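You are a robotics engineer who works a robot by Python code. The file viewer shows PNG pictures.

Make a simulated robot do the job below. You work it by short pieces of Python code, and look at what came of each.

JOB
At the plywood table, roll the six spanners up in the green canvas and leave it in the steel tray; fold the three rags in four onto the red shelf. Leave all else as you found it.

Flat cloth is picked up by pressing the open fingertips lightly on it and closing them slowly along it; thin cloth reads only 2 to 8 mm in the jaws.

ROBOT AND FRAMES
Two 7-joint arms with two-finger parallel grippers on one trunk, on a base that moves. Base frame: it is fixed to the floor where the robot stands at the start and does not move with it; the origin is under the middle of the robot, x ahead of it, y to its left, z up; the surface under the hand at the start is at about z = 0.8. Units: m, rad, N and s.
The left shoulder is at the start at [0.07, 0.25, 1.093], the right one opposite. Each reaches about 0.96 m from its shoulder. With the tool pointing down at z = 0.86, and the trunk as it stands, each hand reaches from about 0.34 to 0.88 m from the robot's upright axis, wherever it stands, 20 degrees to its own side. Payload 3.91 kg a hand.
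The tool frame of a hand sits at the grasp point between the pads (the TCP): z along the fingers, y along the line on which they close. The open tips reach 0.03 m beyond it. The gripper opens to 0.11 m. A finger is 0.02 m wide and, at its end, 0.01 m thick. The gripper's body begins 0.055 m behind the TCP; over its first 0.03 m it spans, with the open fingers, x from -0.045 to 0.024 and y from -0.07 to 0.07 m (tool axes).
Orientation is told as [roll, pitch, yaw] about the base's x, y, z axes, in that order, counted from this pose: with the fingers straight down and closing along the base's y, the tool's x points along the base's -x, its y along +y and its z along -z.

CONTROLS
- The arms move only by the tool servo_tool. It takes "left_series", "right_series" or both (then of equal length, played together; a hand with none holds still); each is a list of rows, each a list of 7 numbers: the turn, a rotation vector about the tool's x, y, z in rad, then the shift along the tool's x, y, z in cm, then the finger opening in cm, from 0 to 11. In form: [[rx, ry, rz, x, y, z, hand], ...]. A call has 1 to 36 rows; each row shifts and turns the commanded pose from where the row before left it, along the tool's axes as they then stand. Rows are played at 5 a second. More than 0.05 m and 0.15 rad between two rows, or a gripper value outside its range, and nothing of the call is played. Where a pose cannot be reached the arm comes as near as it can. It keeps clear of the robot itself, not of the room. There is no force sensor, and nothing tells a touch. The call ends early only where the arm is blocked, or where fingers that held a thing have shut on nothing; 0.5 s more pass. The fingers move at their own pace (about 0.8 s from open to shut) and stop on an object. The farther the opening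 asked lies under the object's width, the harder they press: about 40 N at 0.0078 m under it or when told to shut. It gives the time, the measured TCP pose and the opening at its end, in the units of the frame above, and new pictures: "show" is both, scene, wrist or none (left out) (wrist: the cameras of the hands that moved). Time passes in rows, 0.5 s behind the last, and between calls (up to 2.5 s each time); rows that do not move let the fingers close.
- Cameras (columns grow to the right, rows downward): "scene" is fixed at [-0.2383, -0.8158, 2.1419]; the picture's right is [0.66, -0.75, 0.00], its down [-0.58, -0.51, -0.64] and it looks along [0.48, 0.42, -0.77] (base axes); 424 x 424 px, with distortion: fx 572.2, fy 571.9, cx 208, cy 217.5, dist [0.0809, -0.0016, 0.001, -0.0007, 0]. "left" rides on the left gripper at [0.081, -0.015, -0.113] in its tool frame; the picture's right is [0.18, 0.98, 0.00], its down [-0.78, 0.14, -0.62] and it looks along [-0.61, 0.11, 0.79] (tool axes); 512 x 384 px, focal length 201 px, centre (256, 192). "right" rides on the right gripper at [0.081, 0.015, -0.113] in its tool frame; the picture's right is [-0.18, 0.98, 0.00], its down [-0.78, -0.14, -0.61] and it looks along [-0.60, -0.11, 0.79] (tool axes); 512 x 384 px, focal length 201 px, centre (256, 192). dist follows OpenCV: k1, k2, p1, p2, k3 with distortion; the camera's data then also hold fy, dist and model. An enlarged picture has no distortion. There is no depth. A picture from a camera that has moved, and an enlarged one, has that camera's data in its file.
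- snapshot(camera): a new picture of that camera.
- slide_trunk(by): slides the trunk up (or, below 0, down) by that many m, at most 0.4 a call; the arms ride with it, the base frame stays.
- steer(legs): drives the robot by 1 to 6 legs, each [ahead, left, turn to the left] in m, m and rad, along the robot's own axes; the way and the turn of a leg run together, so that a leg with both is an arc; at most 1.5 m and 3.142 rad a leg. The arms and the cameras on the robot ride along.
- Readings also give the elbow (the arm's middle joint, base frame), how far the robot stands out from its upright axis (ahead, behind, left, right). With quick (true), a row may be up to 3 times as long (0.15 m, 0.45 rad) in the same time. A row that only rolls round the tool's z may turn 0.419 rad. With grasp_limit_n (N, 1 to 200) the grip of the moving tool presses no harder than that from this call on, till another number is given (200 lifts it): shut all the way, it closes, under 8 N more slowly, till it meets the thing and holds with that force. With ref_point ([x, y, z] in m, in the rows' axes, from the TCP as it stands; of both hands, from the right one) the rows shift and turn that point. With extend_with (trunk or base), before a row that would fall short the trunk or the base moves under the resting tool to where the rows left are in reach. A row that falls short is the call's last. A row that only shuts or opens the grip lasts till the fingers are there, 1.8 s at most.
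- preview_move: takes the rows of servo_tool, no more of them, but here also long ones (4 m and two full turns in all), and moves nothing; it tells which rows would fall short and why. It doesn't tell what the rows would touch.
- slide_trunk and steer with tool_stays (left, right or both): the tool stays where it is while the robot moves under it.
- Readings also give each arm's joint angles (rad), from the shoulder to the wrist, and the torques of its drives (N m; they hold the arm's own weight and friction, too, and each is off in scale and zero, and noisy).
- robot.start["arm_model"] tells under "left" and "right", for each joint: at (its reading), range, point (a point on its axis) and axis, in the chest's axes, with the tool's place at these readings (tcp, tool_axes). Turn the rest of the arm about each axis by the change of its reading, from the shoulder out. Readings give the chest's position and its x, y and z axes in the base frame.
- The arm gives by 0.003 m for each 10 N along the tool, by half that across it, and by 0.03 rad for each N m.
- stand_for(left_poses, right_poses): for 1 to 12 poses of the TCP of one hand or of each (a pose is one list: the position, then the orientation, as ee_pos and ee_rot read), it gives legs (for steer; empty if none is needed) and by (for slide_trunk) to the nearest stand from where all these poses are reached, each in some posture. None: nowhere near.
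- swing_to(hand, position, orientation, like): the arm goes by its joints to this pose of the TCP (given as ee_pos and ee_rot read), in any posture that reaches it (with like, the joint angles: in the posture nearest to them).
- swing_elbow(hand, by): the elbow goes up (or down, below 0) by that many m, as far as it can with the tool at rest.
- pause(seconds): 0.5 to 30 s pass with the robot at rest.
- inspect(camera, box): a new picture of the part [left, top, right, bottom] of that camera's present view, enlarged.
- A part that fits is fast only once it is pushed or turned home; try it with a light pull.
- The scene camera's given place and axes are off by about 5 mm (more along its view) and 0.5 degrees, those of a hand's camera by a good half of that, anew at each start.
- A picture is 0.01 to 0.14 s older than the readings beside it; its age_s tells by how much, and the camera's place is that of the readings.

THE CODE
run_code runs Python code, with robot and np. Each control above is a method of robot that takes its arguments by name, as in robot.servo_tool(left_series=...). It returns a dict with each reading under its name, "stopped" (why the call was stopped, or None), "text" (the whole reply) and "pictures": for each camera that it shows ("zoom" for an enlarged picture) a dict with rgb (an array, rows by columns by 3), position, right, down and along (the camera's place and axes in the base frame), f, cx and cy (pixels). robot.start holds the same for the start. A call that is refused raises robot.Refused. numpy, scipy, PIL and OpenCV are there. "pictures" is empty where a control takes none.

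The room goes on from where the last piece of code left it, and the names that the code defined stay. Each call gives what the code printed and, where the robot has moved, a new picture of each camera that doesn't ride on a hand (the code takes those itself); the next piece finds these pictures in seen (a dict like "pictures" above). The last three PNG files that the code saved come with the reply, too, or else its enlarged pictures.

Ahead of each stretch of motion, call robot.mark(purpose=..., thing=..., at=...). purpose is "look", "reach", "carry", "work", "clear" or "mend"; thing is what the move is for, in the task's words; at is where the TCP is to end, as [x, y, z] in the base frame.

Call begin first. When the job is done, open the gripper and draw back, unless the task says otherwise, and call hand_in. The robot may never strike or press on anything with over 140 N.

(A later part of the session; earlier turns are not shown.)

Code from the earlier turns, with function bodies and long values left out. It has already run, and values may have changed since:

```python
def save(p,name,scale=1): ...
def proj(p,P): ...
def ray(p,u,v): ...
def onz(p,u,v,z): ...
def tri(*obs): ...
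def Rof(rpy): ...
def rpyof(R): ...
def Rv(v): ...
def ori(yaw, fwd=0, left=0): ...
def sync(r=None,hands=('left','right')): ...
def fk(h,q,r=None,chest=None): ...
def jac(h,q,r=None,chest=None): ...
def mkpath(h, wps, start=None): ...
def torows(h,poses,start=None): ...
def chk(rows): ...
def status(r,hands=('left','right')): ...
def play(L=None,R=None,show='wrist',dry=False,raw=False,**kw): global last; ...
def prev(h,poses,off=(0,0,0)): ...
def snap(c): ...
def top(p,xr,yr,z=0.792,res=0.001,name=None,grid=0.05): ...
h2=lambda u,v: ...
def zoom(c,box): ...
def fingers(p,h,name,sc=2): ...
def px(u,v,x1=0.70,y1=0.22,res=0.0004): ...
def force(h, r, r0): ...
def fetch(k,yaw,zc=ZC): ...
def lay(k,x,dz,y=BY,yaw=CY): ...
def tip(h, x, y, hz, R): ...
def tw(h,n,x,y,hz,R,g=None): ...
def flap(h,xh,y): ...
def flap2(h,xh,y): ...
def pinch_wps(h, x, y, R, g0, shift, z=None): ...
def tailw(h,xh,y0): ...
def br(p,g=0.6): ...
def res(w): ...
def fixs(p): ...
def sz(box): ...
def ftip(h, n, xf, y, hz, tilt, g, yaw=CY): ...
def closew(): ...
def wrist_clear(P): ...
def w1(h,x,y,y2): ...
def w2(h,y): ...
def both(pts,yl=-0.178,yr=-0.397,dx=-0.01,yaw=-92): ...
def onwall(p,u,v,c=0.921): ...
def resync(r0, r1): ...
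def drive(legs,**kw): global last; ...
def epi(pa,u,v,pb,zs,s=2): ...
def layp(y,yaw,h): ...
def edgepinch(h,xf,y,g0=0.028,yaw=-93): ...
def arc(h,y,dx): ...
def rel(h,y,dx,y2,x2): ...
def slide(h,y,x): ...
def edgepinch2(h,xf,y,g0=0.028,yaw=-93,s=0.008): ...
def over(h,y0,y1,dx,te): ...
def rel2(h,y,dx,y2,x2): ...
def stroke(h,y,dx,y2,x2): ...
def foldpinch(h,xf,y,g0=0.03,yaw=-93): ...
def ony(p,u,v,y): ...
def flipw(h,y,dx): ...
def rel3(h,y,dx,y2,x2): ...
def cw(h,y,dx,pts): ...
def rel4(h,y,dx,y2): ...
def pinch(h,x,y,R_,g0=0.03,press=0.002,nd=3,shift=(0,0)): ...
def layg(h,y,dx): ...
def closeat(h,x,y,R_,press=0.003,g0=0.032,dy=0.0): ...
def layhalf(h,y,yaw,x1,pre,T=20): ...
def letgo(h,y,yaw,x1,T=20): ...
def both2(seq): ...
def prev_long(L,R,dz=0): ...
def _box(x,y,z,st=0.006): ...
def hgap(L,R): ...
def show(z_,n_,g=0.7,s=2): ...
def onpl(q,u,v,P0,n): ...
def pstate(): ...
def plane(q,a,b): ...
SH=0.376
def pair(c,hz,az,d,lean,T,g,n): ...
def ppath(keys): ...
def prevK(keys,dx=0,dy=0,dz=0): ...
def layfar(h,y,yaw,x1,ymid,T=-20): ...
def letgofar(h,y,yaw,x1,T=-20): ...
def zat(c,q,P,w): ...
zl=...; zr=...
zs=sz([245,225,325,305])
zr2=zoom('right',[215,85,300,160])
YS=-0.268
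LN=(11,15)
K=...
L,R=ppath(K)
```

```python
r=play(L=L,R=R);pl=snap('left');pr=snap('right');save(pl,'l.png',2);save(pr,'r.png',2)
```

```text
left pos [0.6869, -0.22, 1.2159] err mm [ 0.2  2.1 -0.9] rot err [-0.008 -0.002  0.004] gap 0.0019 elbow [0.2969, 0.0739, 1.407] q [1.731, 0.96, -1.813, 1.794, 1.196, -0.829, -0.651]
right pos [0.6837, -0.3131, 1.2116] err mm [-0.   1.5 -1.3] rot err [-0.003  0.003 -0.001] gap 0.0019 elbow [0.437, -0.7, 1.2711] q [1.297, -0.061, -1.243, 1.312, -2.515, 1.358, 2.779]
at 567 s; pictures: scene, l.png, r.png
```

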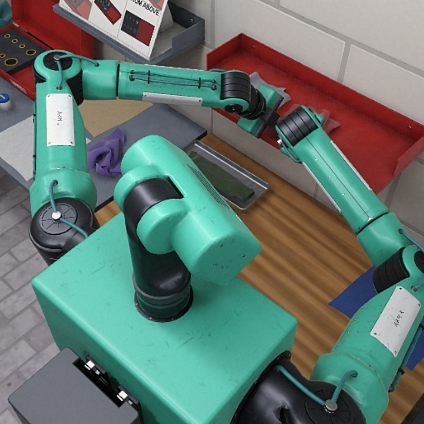

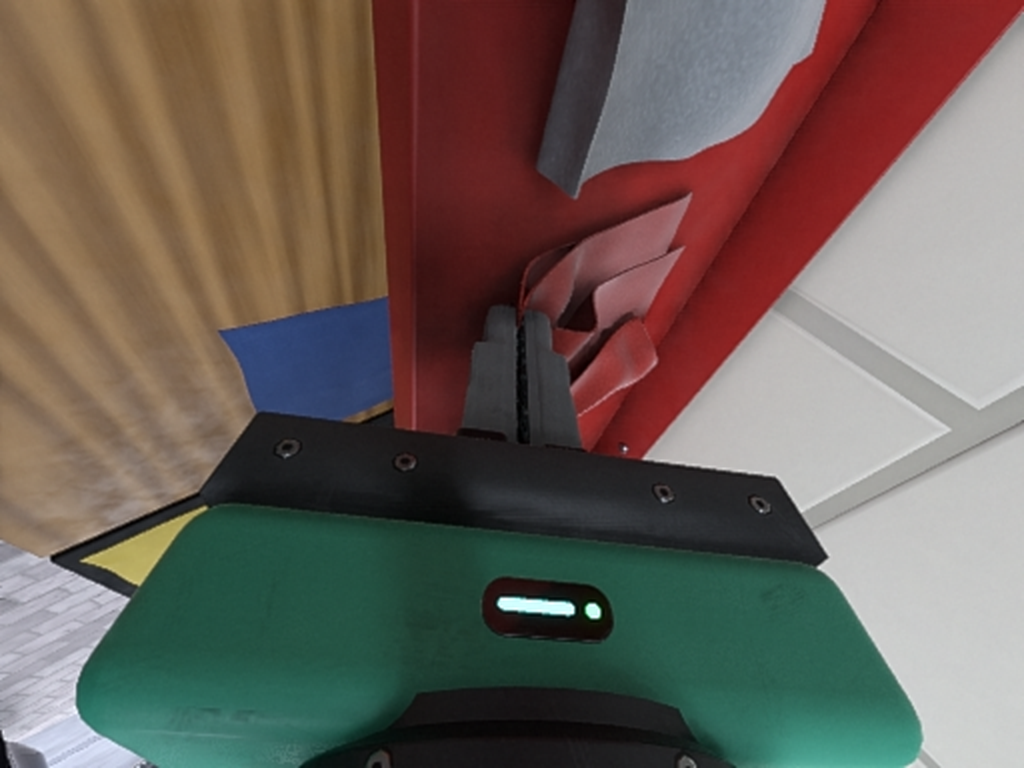

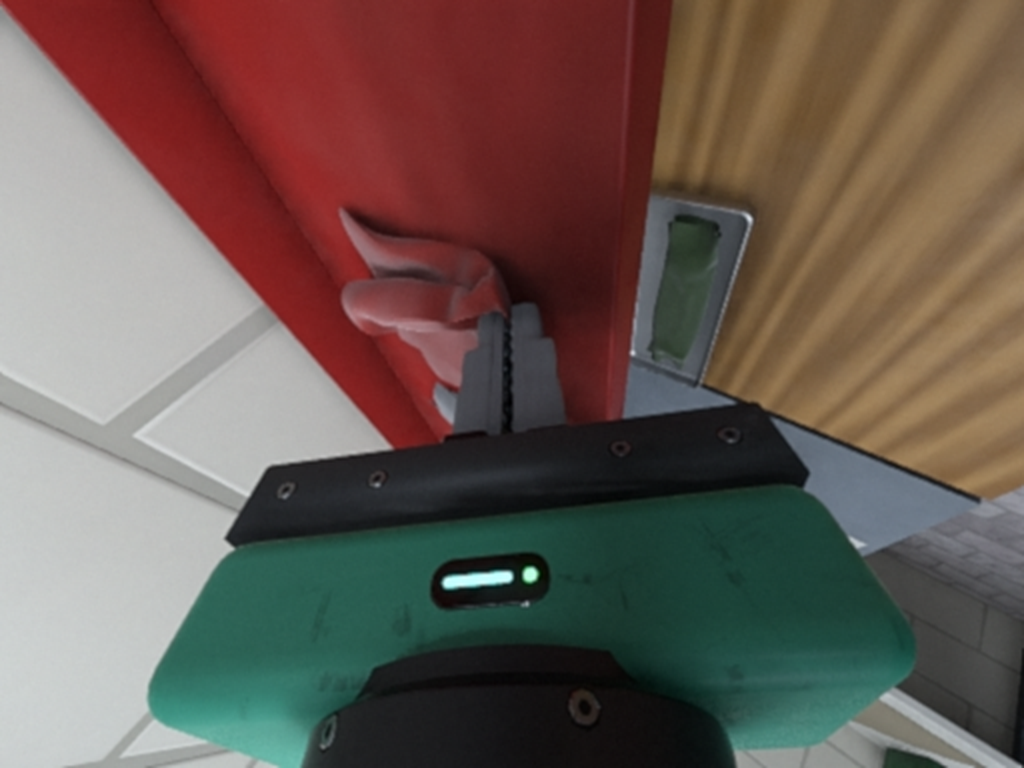

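```python
zl=zoom('left',[245,85,365,215]);zr=zoom('right',[155,90,275,200]);zs=sz([285,85,355,155])
show(zl,'zl',0.7);show(zr,'zr',0.7);show(zs,'zs',0.8)
```

```text
at 567 s; pictures: zl.png, zr.png, zs.png
```

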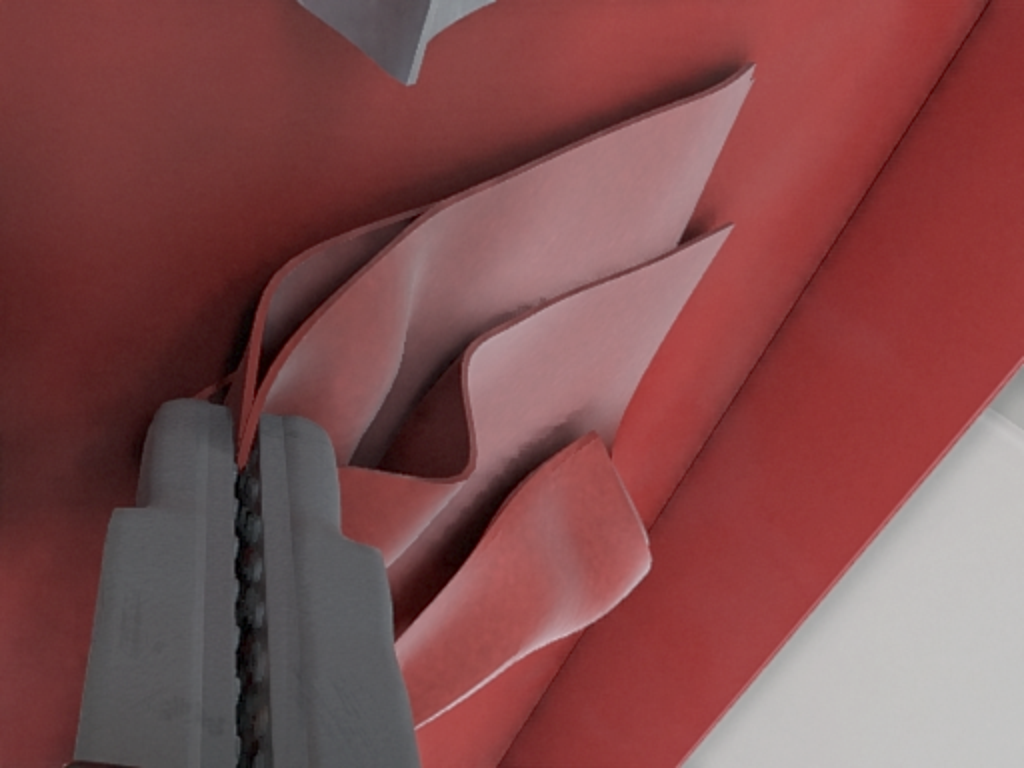

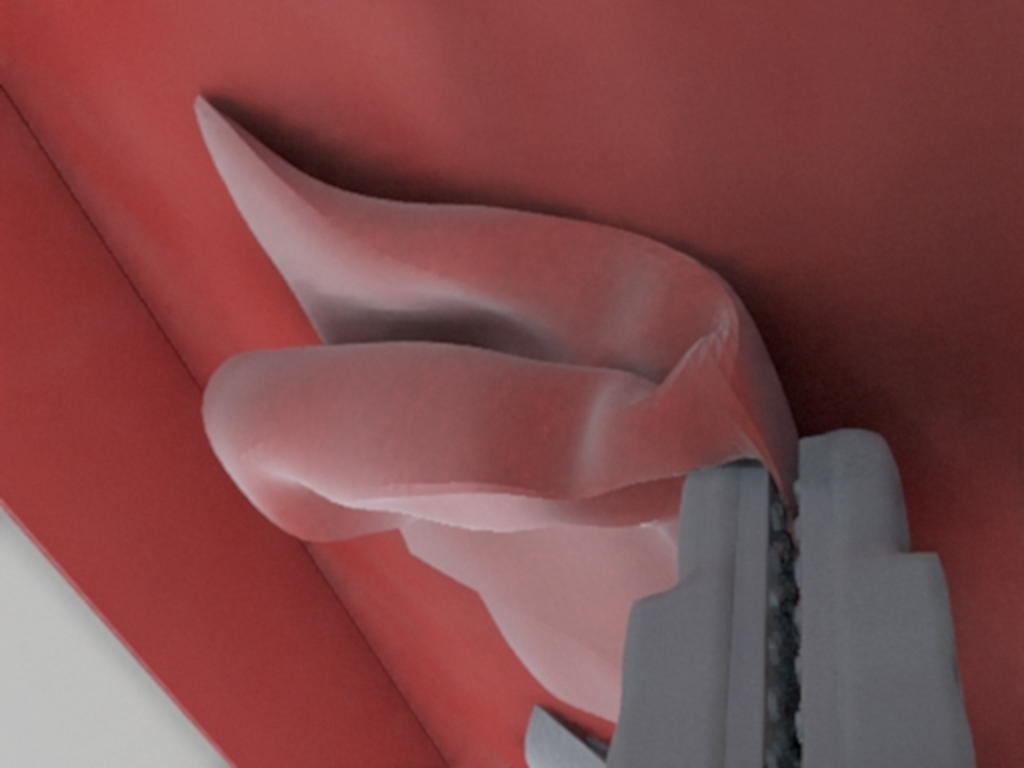

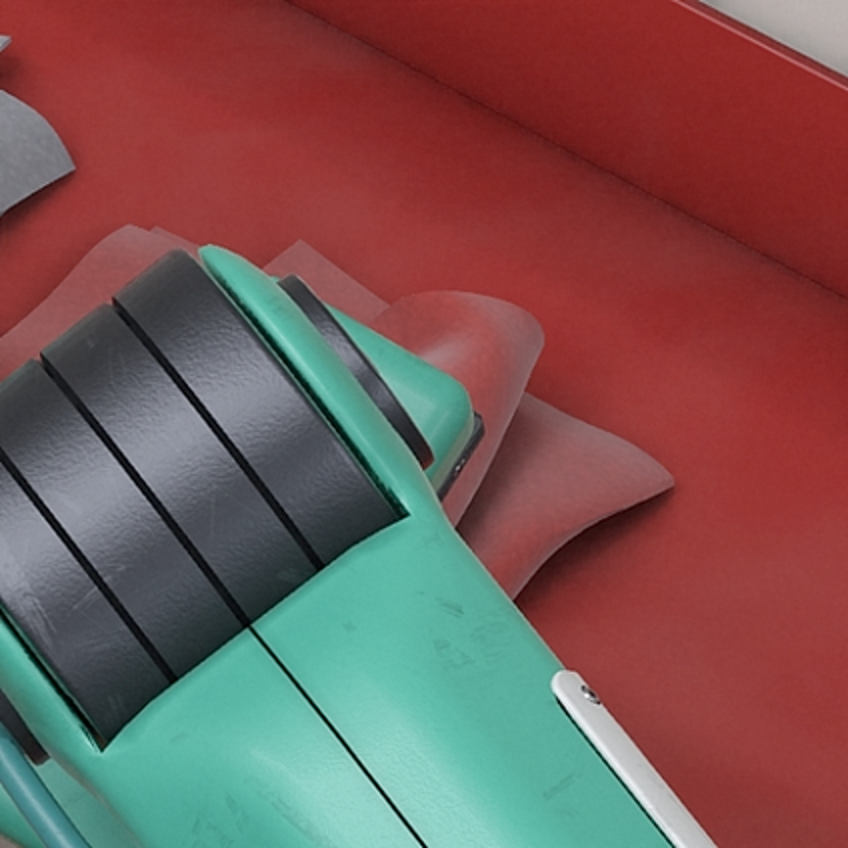

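```python
robot.mark(purpose='clear',thing='red rag on the red shelf',at=[0.64,YS,1.27])
K=[(0,0.704,YS,SH+0.015,-92,0.079,LN,40,0),(3,0.701,YS,SH+0.022,-92,0.08,LN,40,0.02),(3,0.682,YS,SH+0.05,-91,0.088,LN,37,0.028),(3,0.665,YS,SH+0.085,-90,0.13,(8,12),35,0.028)]
L,R=ppath(K)
r=play(L=L,R=R,dry=True)
if 'every row' in r['text']:
    r=play(L=L,R=R);pl=snap('left');pr=snap('right')
    zl=zat('left',pl,[0.77,-0.27,1.19],75);zr=zat('right',pr,[0.77,-0.27,1.19],75);zs=sz([270,80,360,170])
    show(zl,'zl',0.7);show(zr,'zr',0.7);show(zs,'zs',0.8)
```

```text
9 {'left_series': (np.float64(0.031), np.float64(1.63)), 'right_series': (np.float64(0.025), np.float64(1.62))}
every row is in reach
left pos [0.6482, -0.195, 1.2875] err mm [ 0.2  3.8 -1. ] rot err [-0.007  0.002  0.004] gap 0.0281 elbow [0.2701, 0.0891, 1.4392] q [1.883, 1.025, -1.782, 1.866, 1.36, -1.066, -0.684]
right pos [0.6487, -0.3375, 1.2839] err mm [ 0.5  1.7 -0.8] rot err [-0.003 -0.     0.003] gap 0.0279 elbow [0.446, -0.7139, 1.3069] q [1.384, -0.028, -1.155, 1.429, -2.368, 1.569, 2.759]
at 569 s; pictures: scene, zl.png, zr.png, zs.png
```

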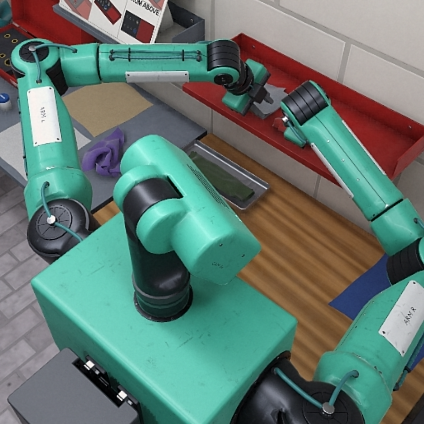

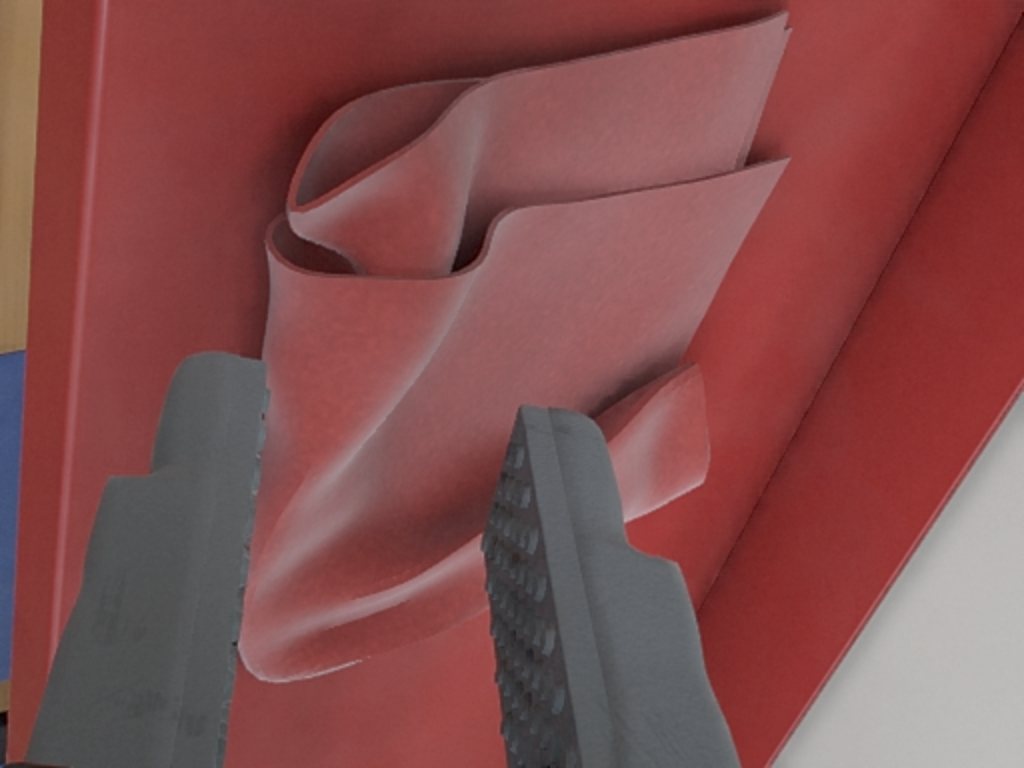

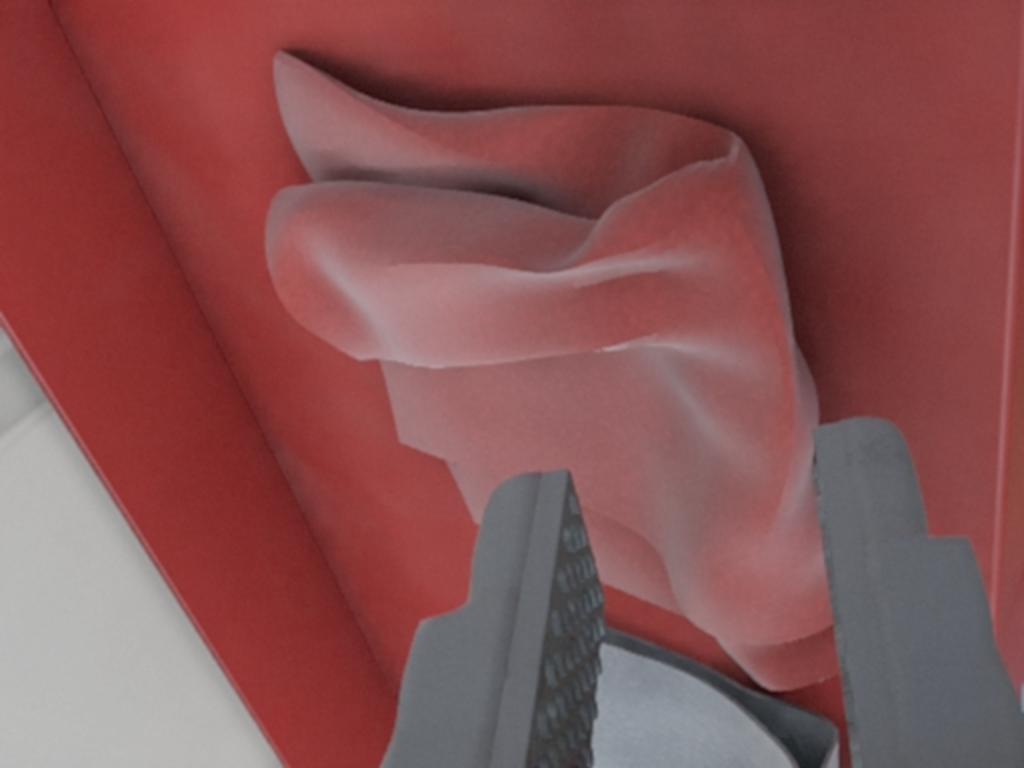

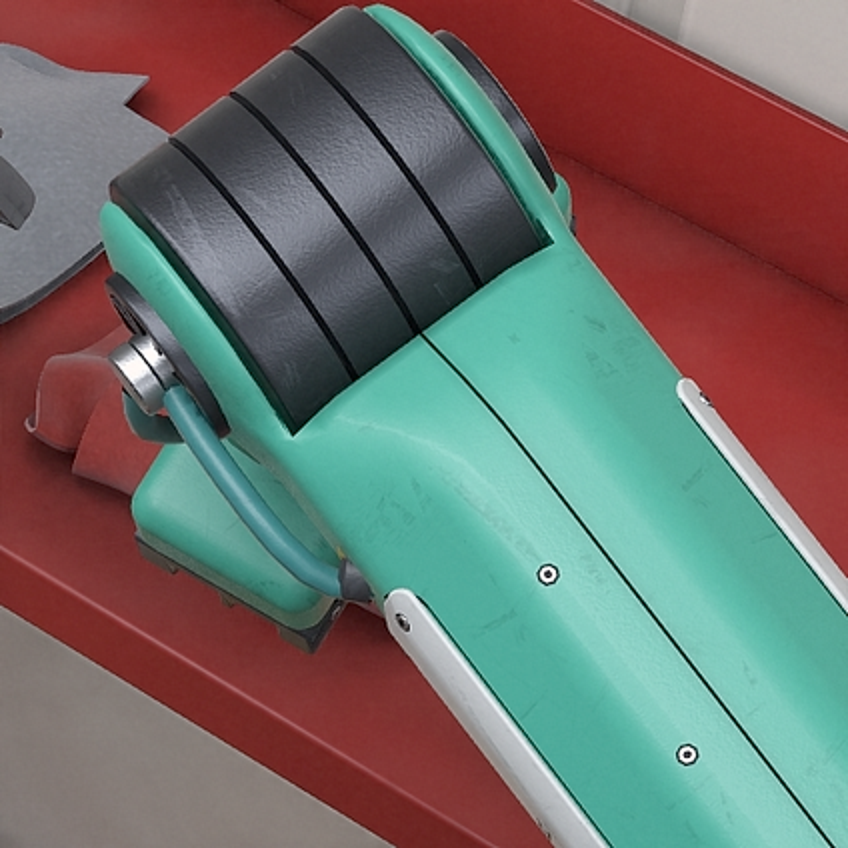

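```python
print('curl tip',tri((zl,695/2,365/2),(zr,365/2,358/2)))
print('top corner',tri((zl,789/2,158/2),(zr,400/2,440/2)))
for a in [(707,480),(706,420)]:
    for b in [(268,240),(290,310),(280,190)]:
        X,e=tri((zl,a[0]/2,a[1]/2),(zr,b[0]/2,b[1]/2));print(a,b,X.round(3),np.round(e,4))
print('inner fold end',tri((zl,290/2,210/2),(zs,27/2,425/2)),'outer',tri((zl,268/2,240/2),(zs,72/2,470/2)))
print(onz(zl,786/2,14/2,1.183).round(3),onz(zr,280/2,52/2,1.185).round(3),onz(zr,740/2,140/2,1.19).round(3))
top(zl,(0.66,0.90),(-0.38,-0.15),z=1.186,res=0.0004,name='tl.png');top(zr,(0.66,0.90),(-0.38,-0.15),z=1.183,res=0.0004,name='tr.png')
```

```text
curl tip (array([ 0.81482364, -0.26884461,  1.19567897]), [0.003687384187143295, 0.003687384187143203])
top corner (array([ 0.83669371, -0.22712787,  1.18130013]), [0.004278067656143895, 0.00427806765614397])
(707, 480) (268, 240) [ 0.824 -0.3    1.203] [0.0063 0.0063]
(707, 480) (290, 310) [ 0.814 -0.291  1.211] [0.0052 0.0052]
(707, 480) (280, 190) [ 0.829 -0.305  1.196] [0.0097 0.0097]
(706, 420) (268, 240) [ 0.835 -0.293  1.192] [0.0031 0.0031]
(706, 420) (290, 310) [ 0.823 -0.284  1.201] [0.0021 0.0021]
(706, 420) (280, 190) [ 0.84  -0.298  1.185] [0.0066 0.0066]
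inner fold end (array([ 0.69757649, -0.21164503,  1.19682069]), [0.0005911326839299985, 0.0005911326839298995]) outer (array([ 0.70192562, -0.22445113,  1.18567396]), [0.0005426579768629146, 0.000542657976862859])
[ 0.82  -0.194  1.183] [ 0.81  -0.335  1.185] [ 0.702 -0.335  1.19 ]
at 569 s; pictures: tl.png, tr.png
```

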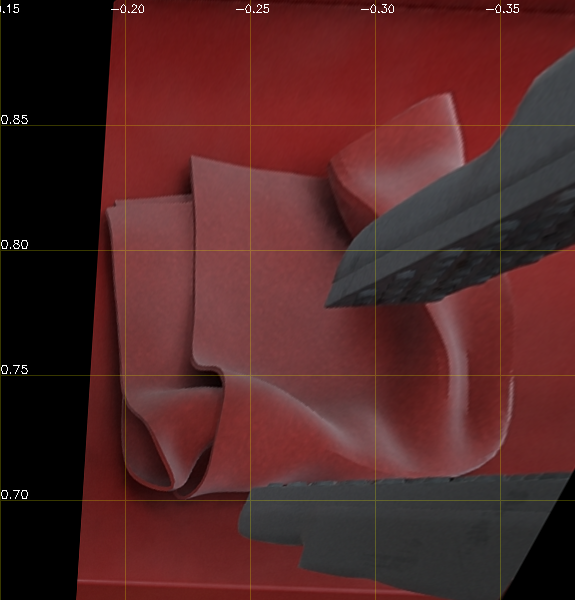

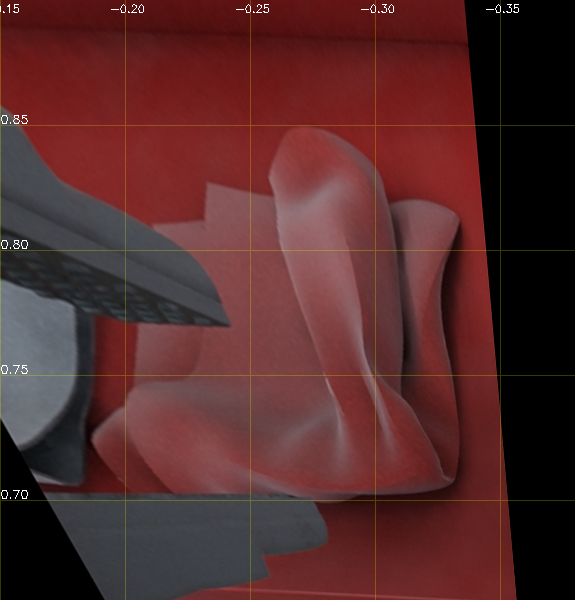

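```python
def lori(T,lean,az=-90): return pair((0,0),0,az,0,(lean,0),T,0,1)['left'][2]
def rori(T,lean,az=-90): return pair((0,0),0,az,0,(0,lean),T,0,1)['right'][2]
robot.mark(purpose='work',thing='red rag, smooth the curled edge',at=[0.79,-0.36,1.23])
RS=lori(26,20)
L=[tw('left',6,0.785,-0.228,SH+0.055,RS,0.0),tw('left',3,0.80,-0.243,SH+0.0145,RS,0.0),tw('left',11,0.797,-0.36,SH+0.0145,RS,0.0),tw('left',3,0.785,-0.365,SH+0.06,RS,0.0)]
R=[tw('right',6,0.645,-0.47,SH+0.085,ori(-255,28,8),0.03),tw('right',8,0.65,-0.62,SH+0.06,ori(-225,25,0),0.032)]
print(hgap(L,R))
r=play(L=L,R=R,dry=True)
if 'every row' in r['text'] and min(hgap(L,R))>0.02:
    r=play(L=L,R=R);pl=snap('left');zs=sz([265,80,355,170]);show(zs,'zs',0.8);show(pl,'l',0.8)
```

```text
[0.086, 0.11, 0.136, 0.163, 0.186, 0.208, 0.224, 0.239, 0.251, 0.257, 0.259, 0.259, 0.258, 0.255, 0.243, 0.23, 0.22, 0.21, 0.203, 0.199, 0.195, 0.188, 0.184]
23 {'left_series': (np.float64(0.044), np.float64(3.0)), 'right_series': (np.float64(0.071), np.float64(2.44))}
every row is in reach
left pos [0.7723, -0.352, 1.2645] err mm [-0.3  2.7 -0. ] rot err [-0.005 -0.001  0.002] gap 0.0 elbow [0.4, -0.051, 1.435] q [1.756, 0.548, -1.74, 1.3, 1.71, -0.97, -0.901]
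right pos [0.6364, -0.6184, 1.2625] err mm [-0.9  1.6 -0.4] rot err [0.001 0.001 0.002] gap 0.0309 elbow [0.398, -0.9381, 1.3251] q [1.41, 0.553, -1.192, 1.778, -2.056, 1.696, 1.876]
at 575 s; pictures: scene, zs.png, l.png
```

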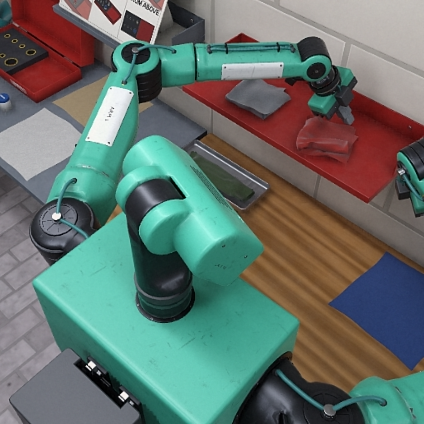

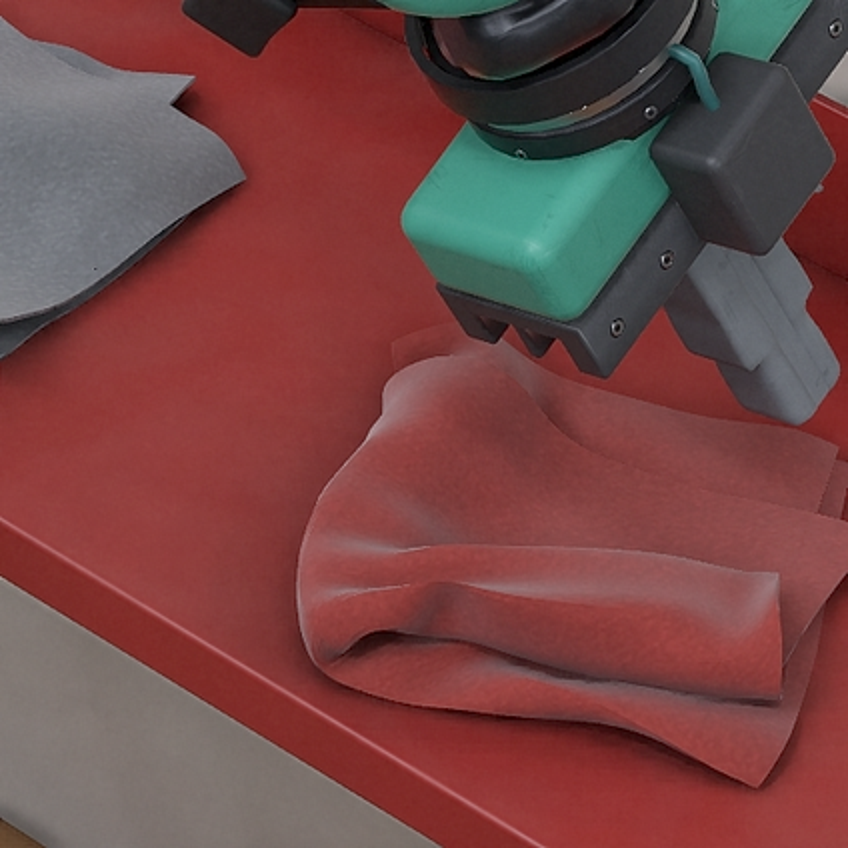

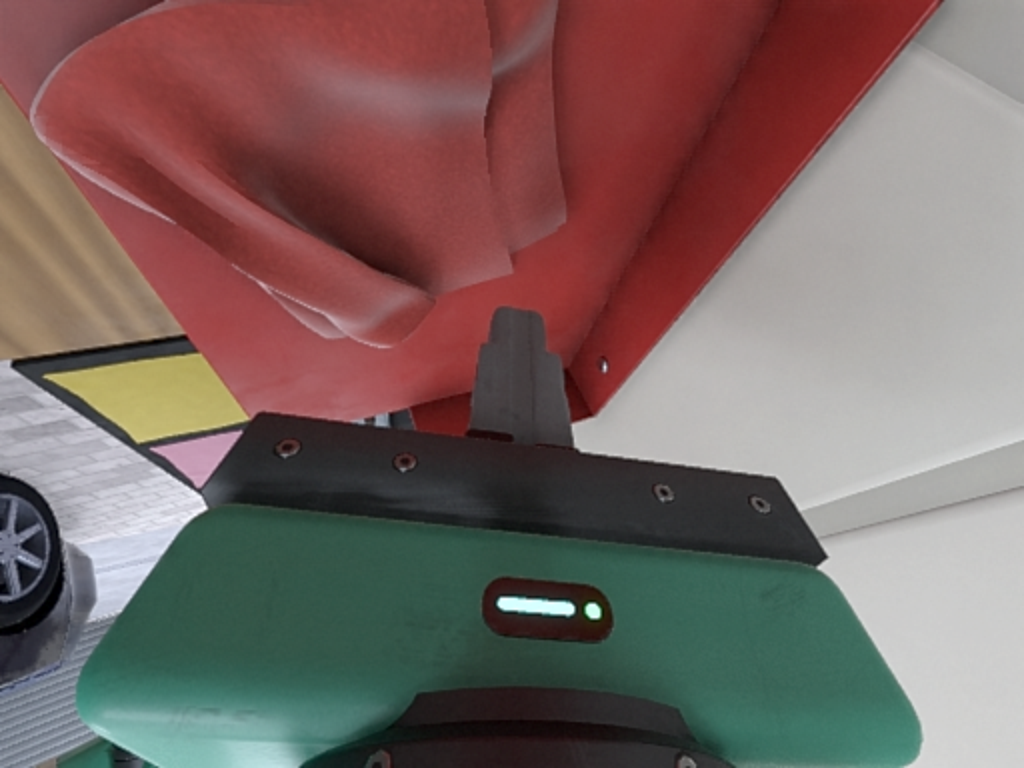

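```python
zs=sz([288,100,368,180]);show(zs,'zs',0.8)
top(zs,(0.64,0.90),(-0.50,-0.20),z=1.185,res=0.0004,name='ts.png')
pr=snap('right');show(pr,'r',0.8)
```

```text
at 575 s; pictures: zs.png, ts.png, r.png
```

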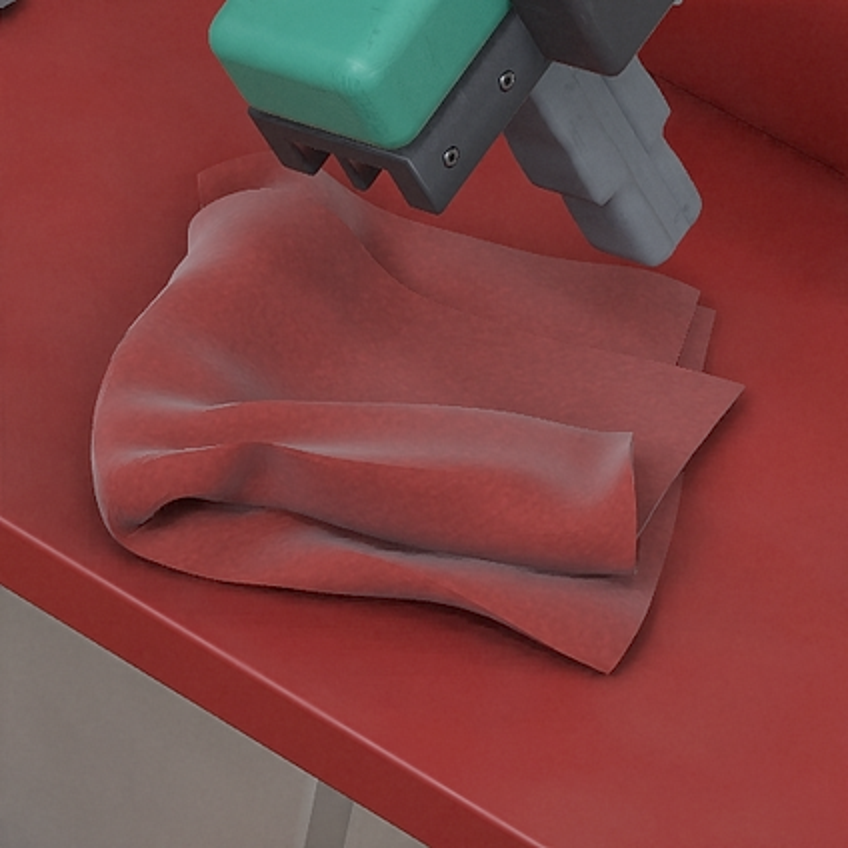

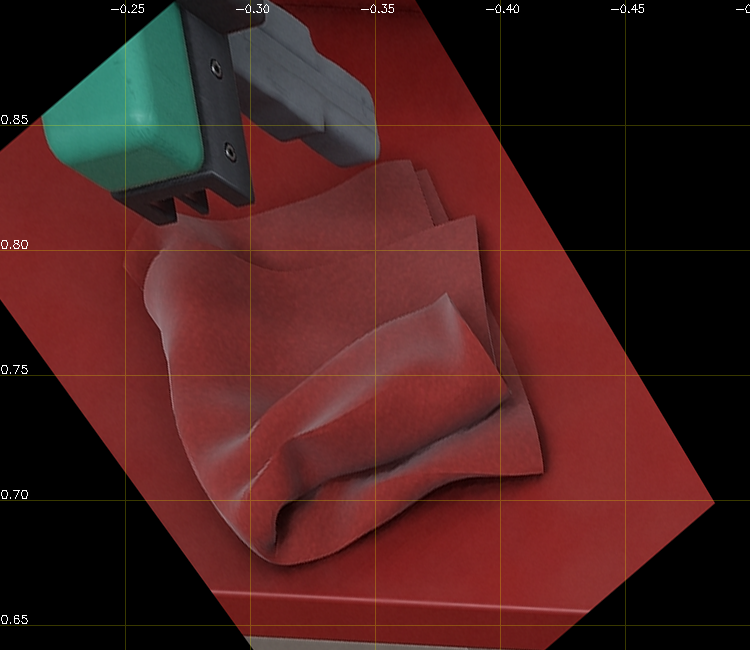

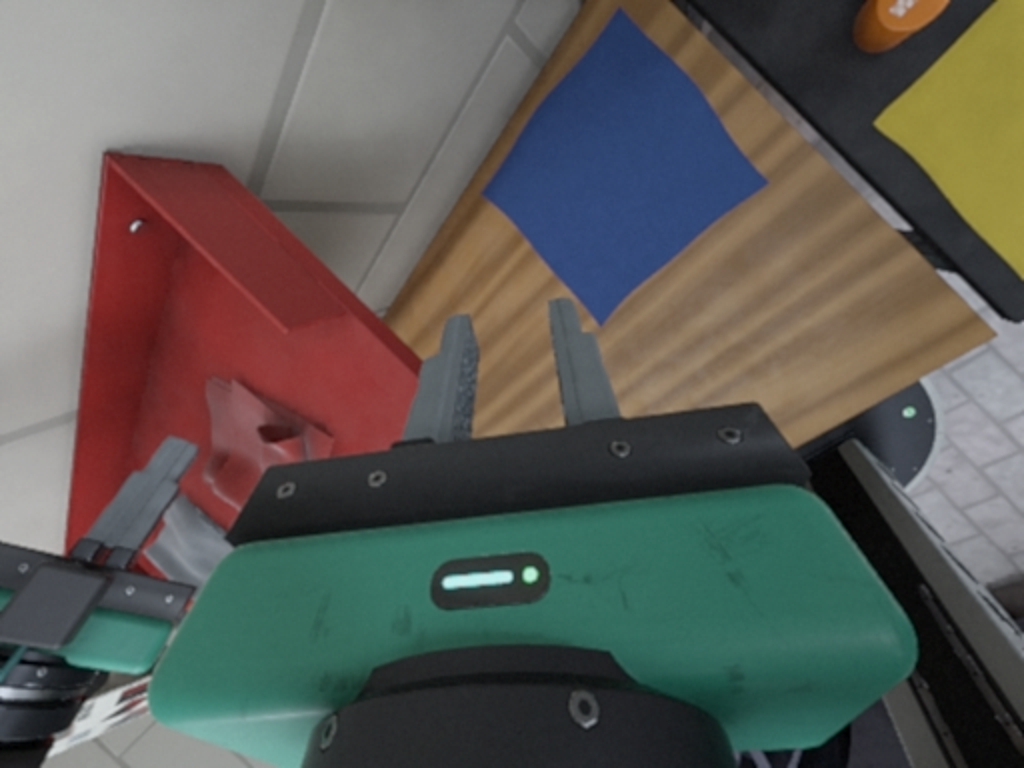

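```python
zr=zoom('right',[95,175,180,245]);show(zr,'zr',0.7)
zl=zoom('left',[130,95,290,195]);show(zl,'zl',0.7)
prB=pr
top(pr,(0.52,0.92),(-0.85,-0.47),z=0.801,res=0.0006,name='tr.png')
```

```text
at 575 s; pictures: zr.png, zl.png, tr.png
```

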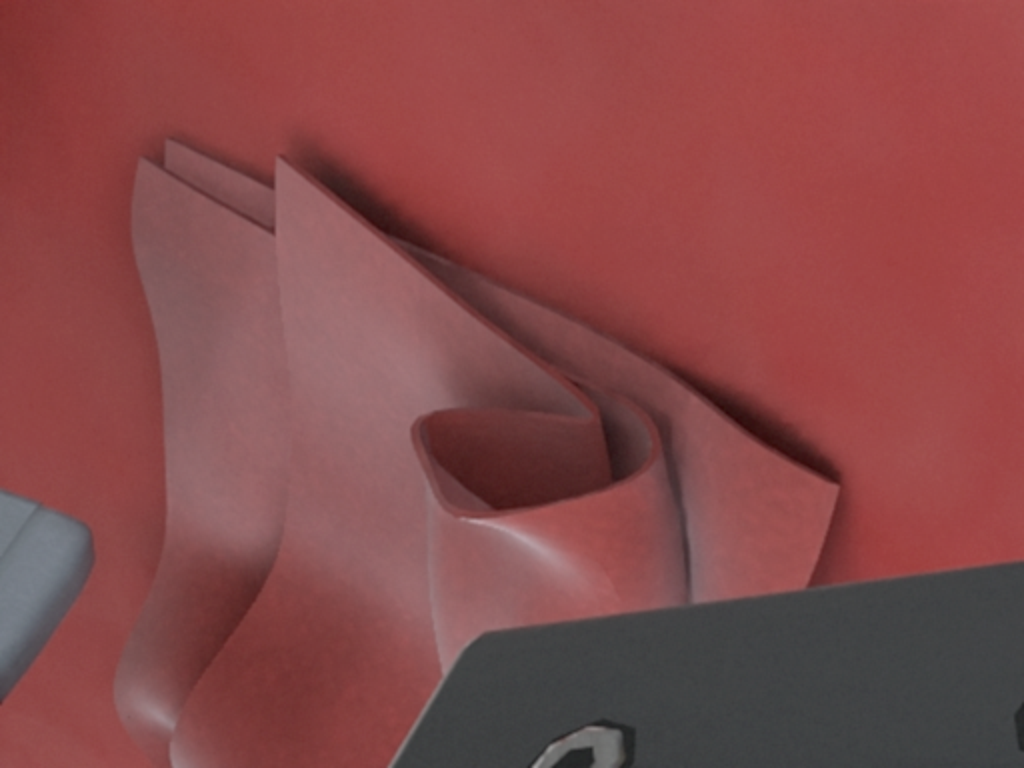

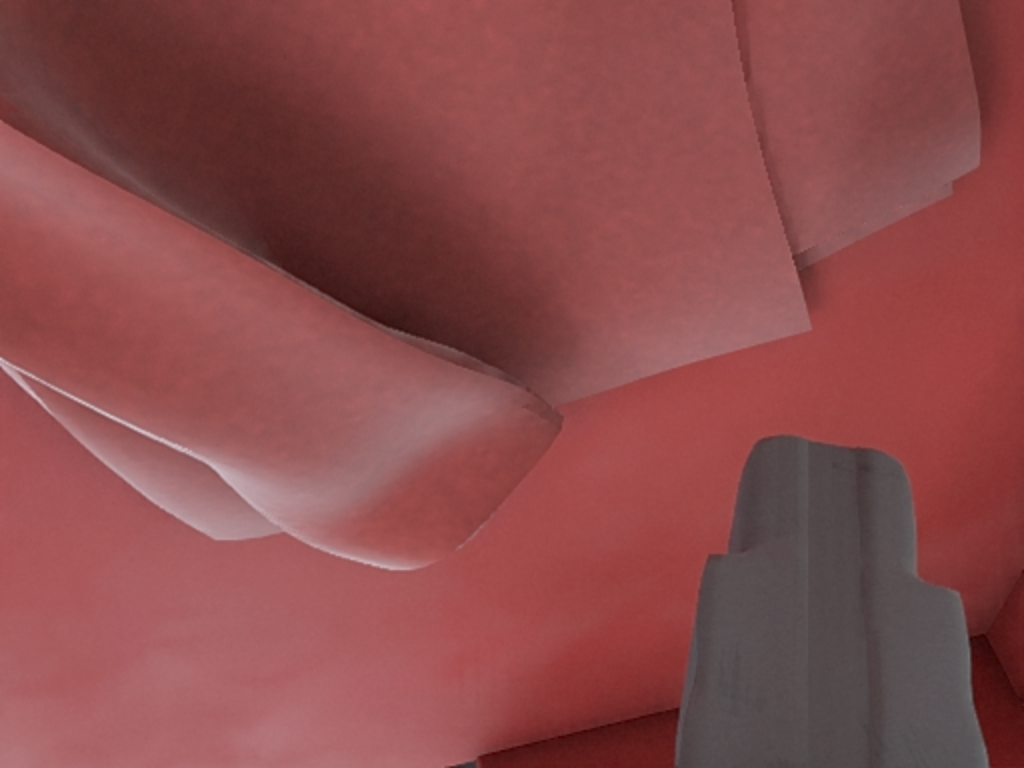

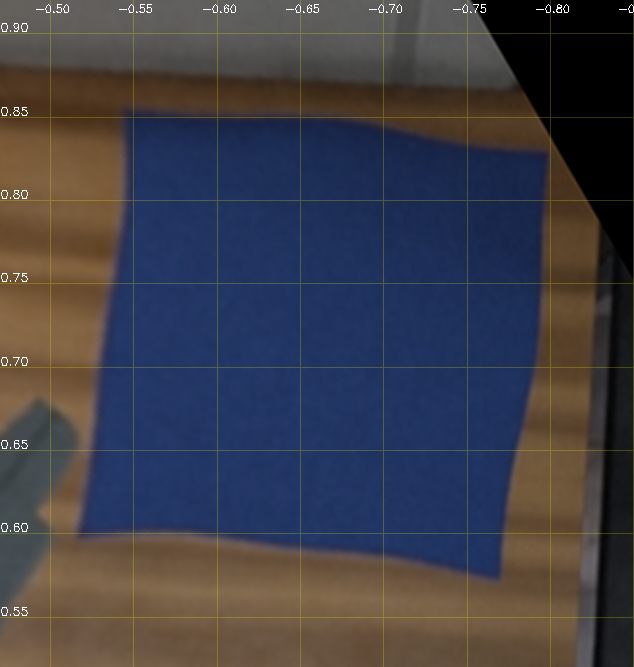

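```python
def T3(*o):
    X,e=tri(*[(q,u/2,v/2) for q,u,v in o]);return X.round(4),np.round(e,4)
print('tip',T3((zr,415,425),(zl,563,420),(zs,632,433)))
print('crease',T3((zr,597,415),(zs,637,540)))
print('corner4',T3((zr,280,157),(zl,811,328),(zs,745,385)),T3((zl,811,328),(zs,745,385)))
print('corner3',T3((zr,141,158),(zl,980,163),(zs,699,290)))
print('bottom fold end',T3((zr,838,484),(zl,218,540),(zs,610,673)))
print('outer',T3((zr,658,450),(zs,636,571)))
top(pl,(0.64,0.90),(-0.50,-0.20),z=1.187,res=0.0004,name='tl.png')
```

```text
tip (array([ 0.765 , -0.3867,  1.1967]), array([0.0056, 0.0018, 0.0041]))
crease (array([ 0.7458, -0.4017,  1.1858]), array([0.0044, 0.0044]))
corner4 (array([ 0.812 , -0.3906,  1.1824]), array([0.0062, 0.0028, 0.0036])) (array([ 0.8135, -0.3897,  1.1855]), array([0.0002, 0.0002]))
corner3 (array([ 0.8375, -0.3628,  1.1794]), array([0.0064, 0.0031, 0.0035]))
bottom fold end (array([ 0.7121, -0.419 ,  1.1807]), array([0.0046, 0.0018, 0.0037]))
outer (array([ 0.7341, -0.4083,  1.1883]), array([0.0046, 0.0046]))
at 575 s; pictures: tl.png
```

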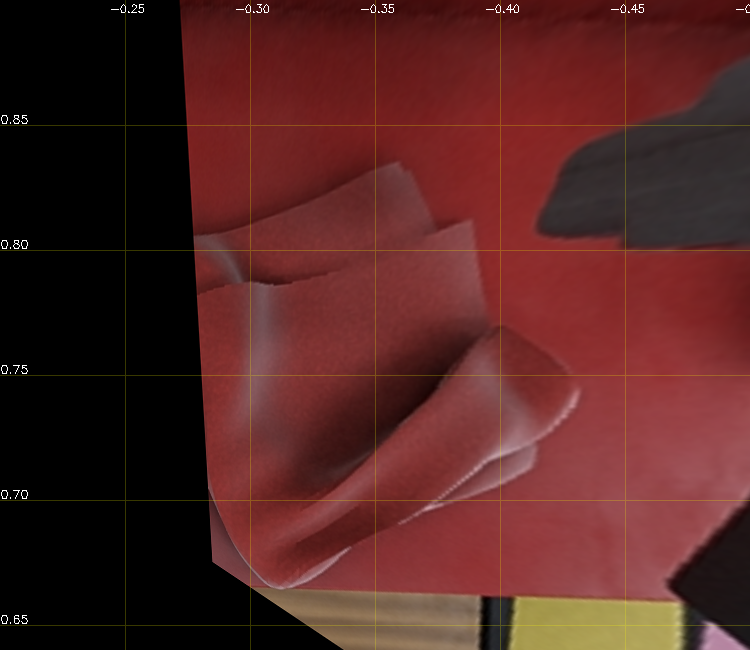

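```python
sync()
robot.mark(purpose='mend',thing='red rag, open the Z-fold',at=[0.78,-0.358,1.213])
def pinw(n,xy,z,az,tilt,g):
    # far fingertip (centre) at xy,z; near finger toward -az direction; tilt>0 lifts the near finger
    R_=Rv([0,0,np.radians(az)])@ori(-90,-tilt);u=R_[:,1]*np.sign(R_[:,1]@np.array([np.cos(np.radians(az)),np.sin(np.radians(az)),0]))
    return (n,np.array([xy[0],xy[1],z])-0.03*R_[:,2]-(g/2+0.004)*u,R_,g)
PIN=(0.783,-0.358)
L=[pinw(6,(0.787,-0.358),1.215,20,4,0.0),pinw(3,PIN,1.19,22,6,0.0),pinw(2,PIN,1.1815,22,6,0.0)]
r=play(L=L,dry=True)
if 'every row' in r['text']:
    r=play(L=L);pl=snap('left');show(pl,'l',0.8);zr=zoom('right',[95,175,180,245]);show(zr,'zr',0.7)
```

```text
11 {'left_series': (np.float64(0.125), np.float64(0.98))}
every row is in reach
left pos [0.7826, -0.3589, 1.2178] err mm [ 0.4 -0.6  6. ] rot err [-0.003 -0.006 -0.   ] gap 0.0 elbow [0.451, -0.211, 1.413] q [1.679, 0.129, -1.785, 0.578, 1.873, -1.613, -0.749]
at 577 s; pictures: scene, l.png, zr.png
```

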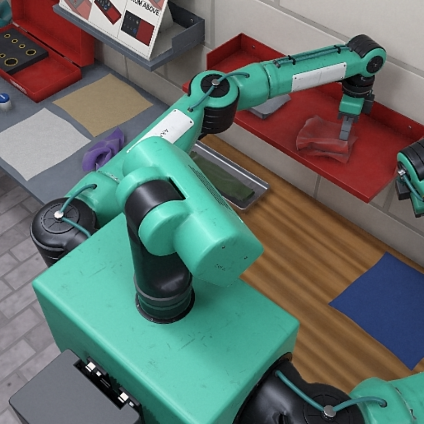

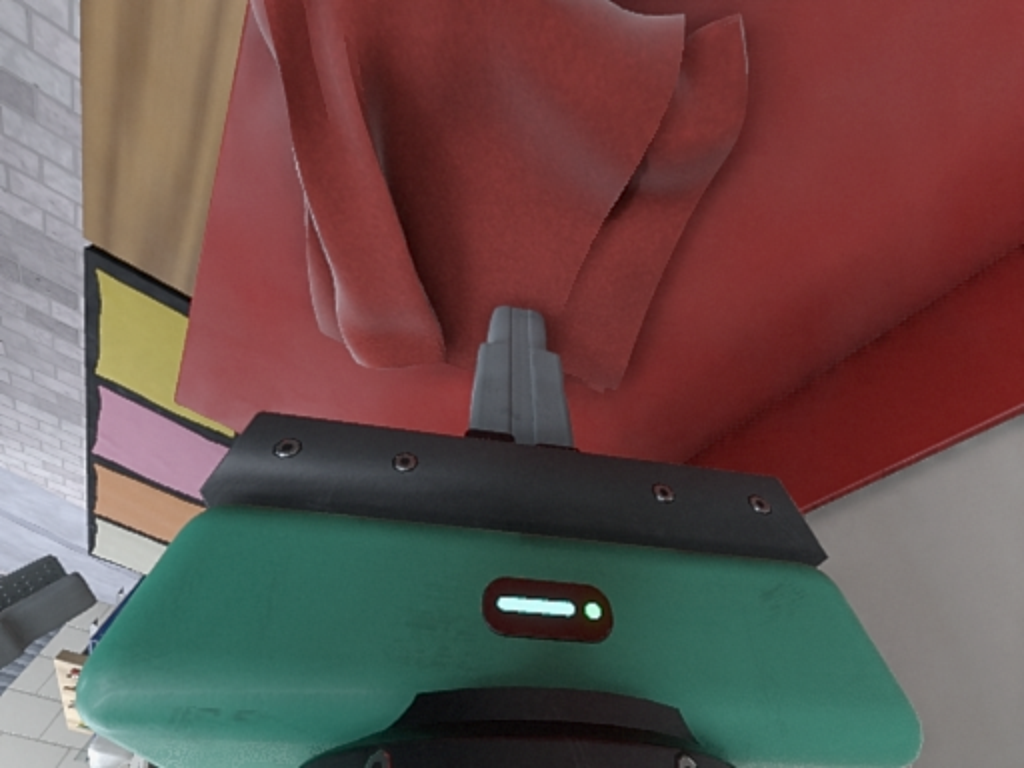

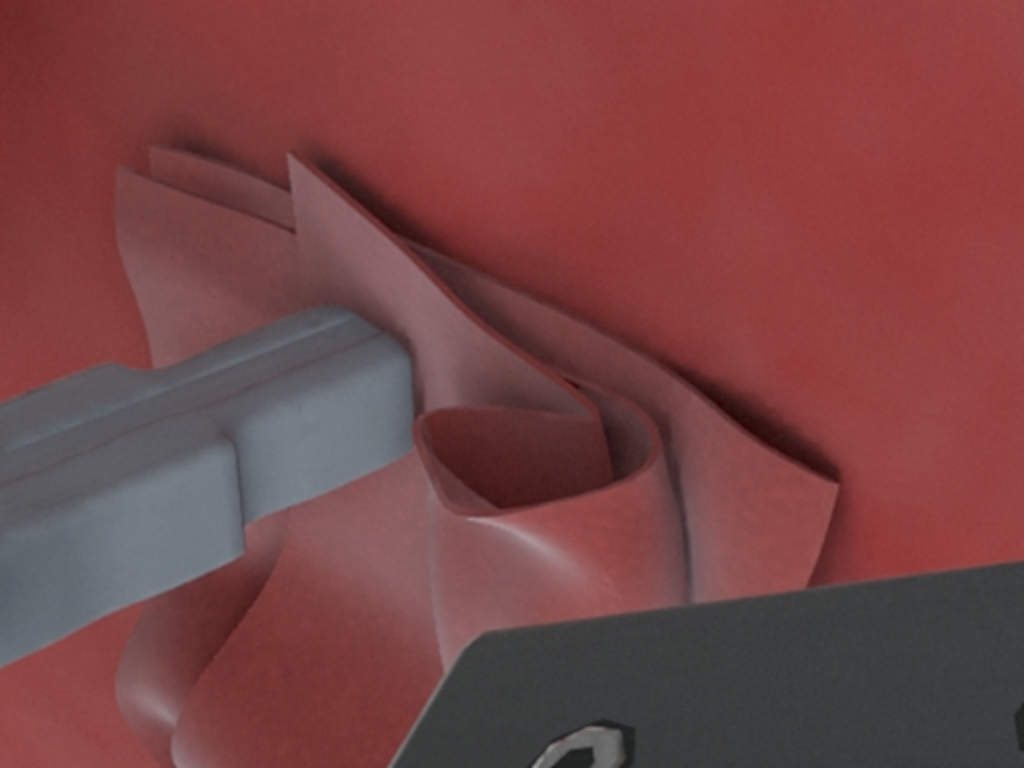

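```python
robot.mark(purpose='mend',thing='red rag, open the Z-fold',at=[0.747,-0.373,1.217])
L=[pinw(2,PIN,1.185,22,6,0.014),pinw(5,PIN,1.185,22,4.5,0.045),pinw(5,PIN,1.185,22,3,0.075)]
r=play(L=L,dry=True)
if 'every row' in r['text']:
    r=play(L=L);pl=snap('left');show(pl,'l',0.8);zr=zoom('right',[95,175,180,245]);show(zr,'zr',0.7);zs=sz([288,100,368,180]);show(zs,'zs',0.8)
```

```text
12 {'left_series': (np.float64(0.005), np.float64(0.44))}
every row is in reach
left pos [0.7472, -0.3734, 1.2199] err mm [ 1.2 -0.5  2.8] rot err [ 0.003 -0.002 -0.   ] gap 0.0754 elbow [0.4421, -0.164, 1.4341] q [1.737, 0.246, -1.827, 0.915, 1.869, -1.524, -0.548]
at 580 s; pictures: scene, l.png, zr.png, zs.png
```

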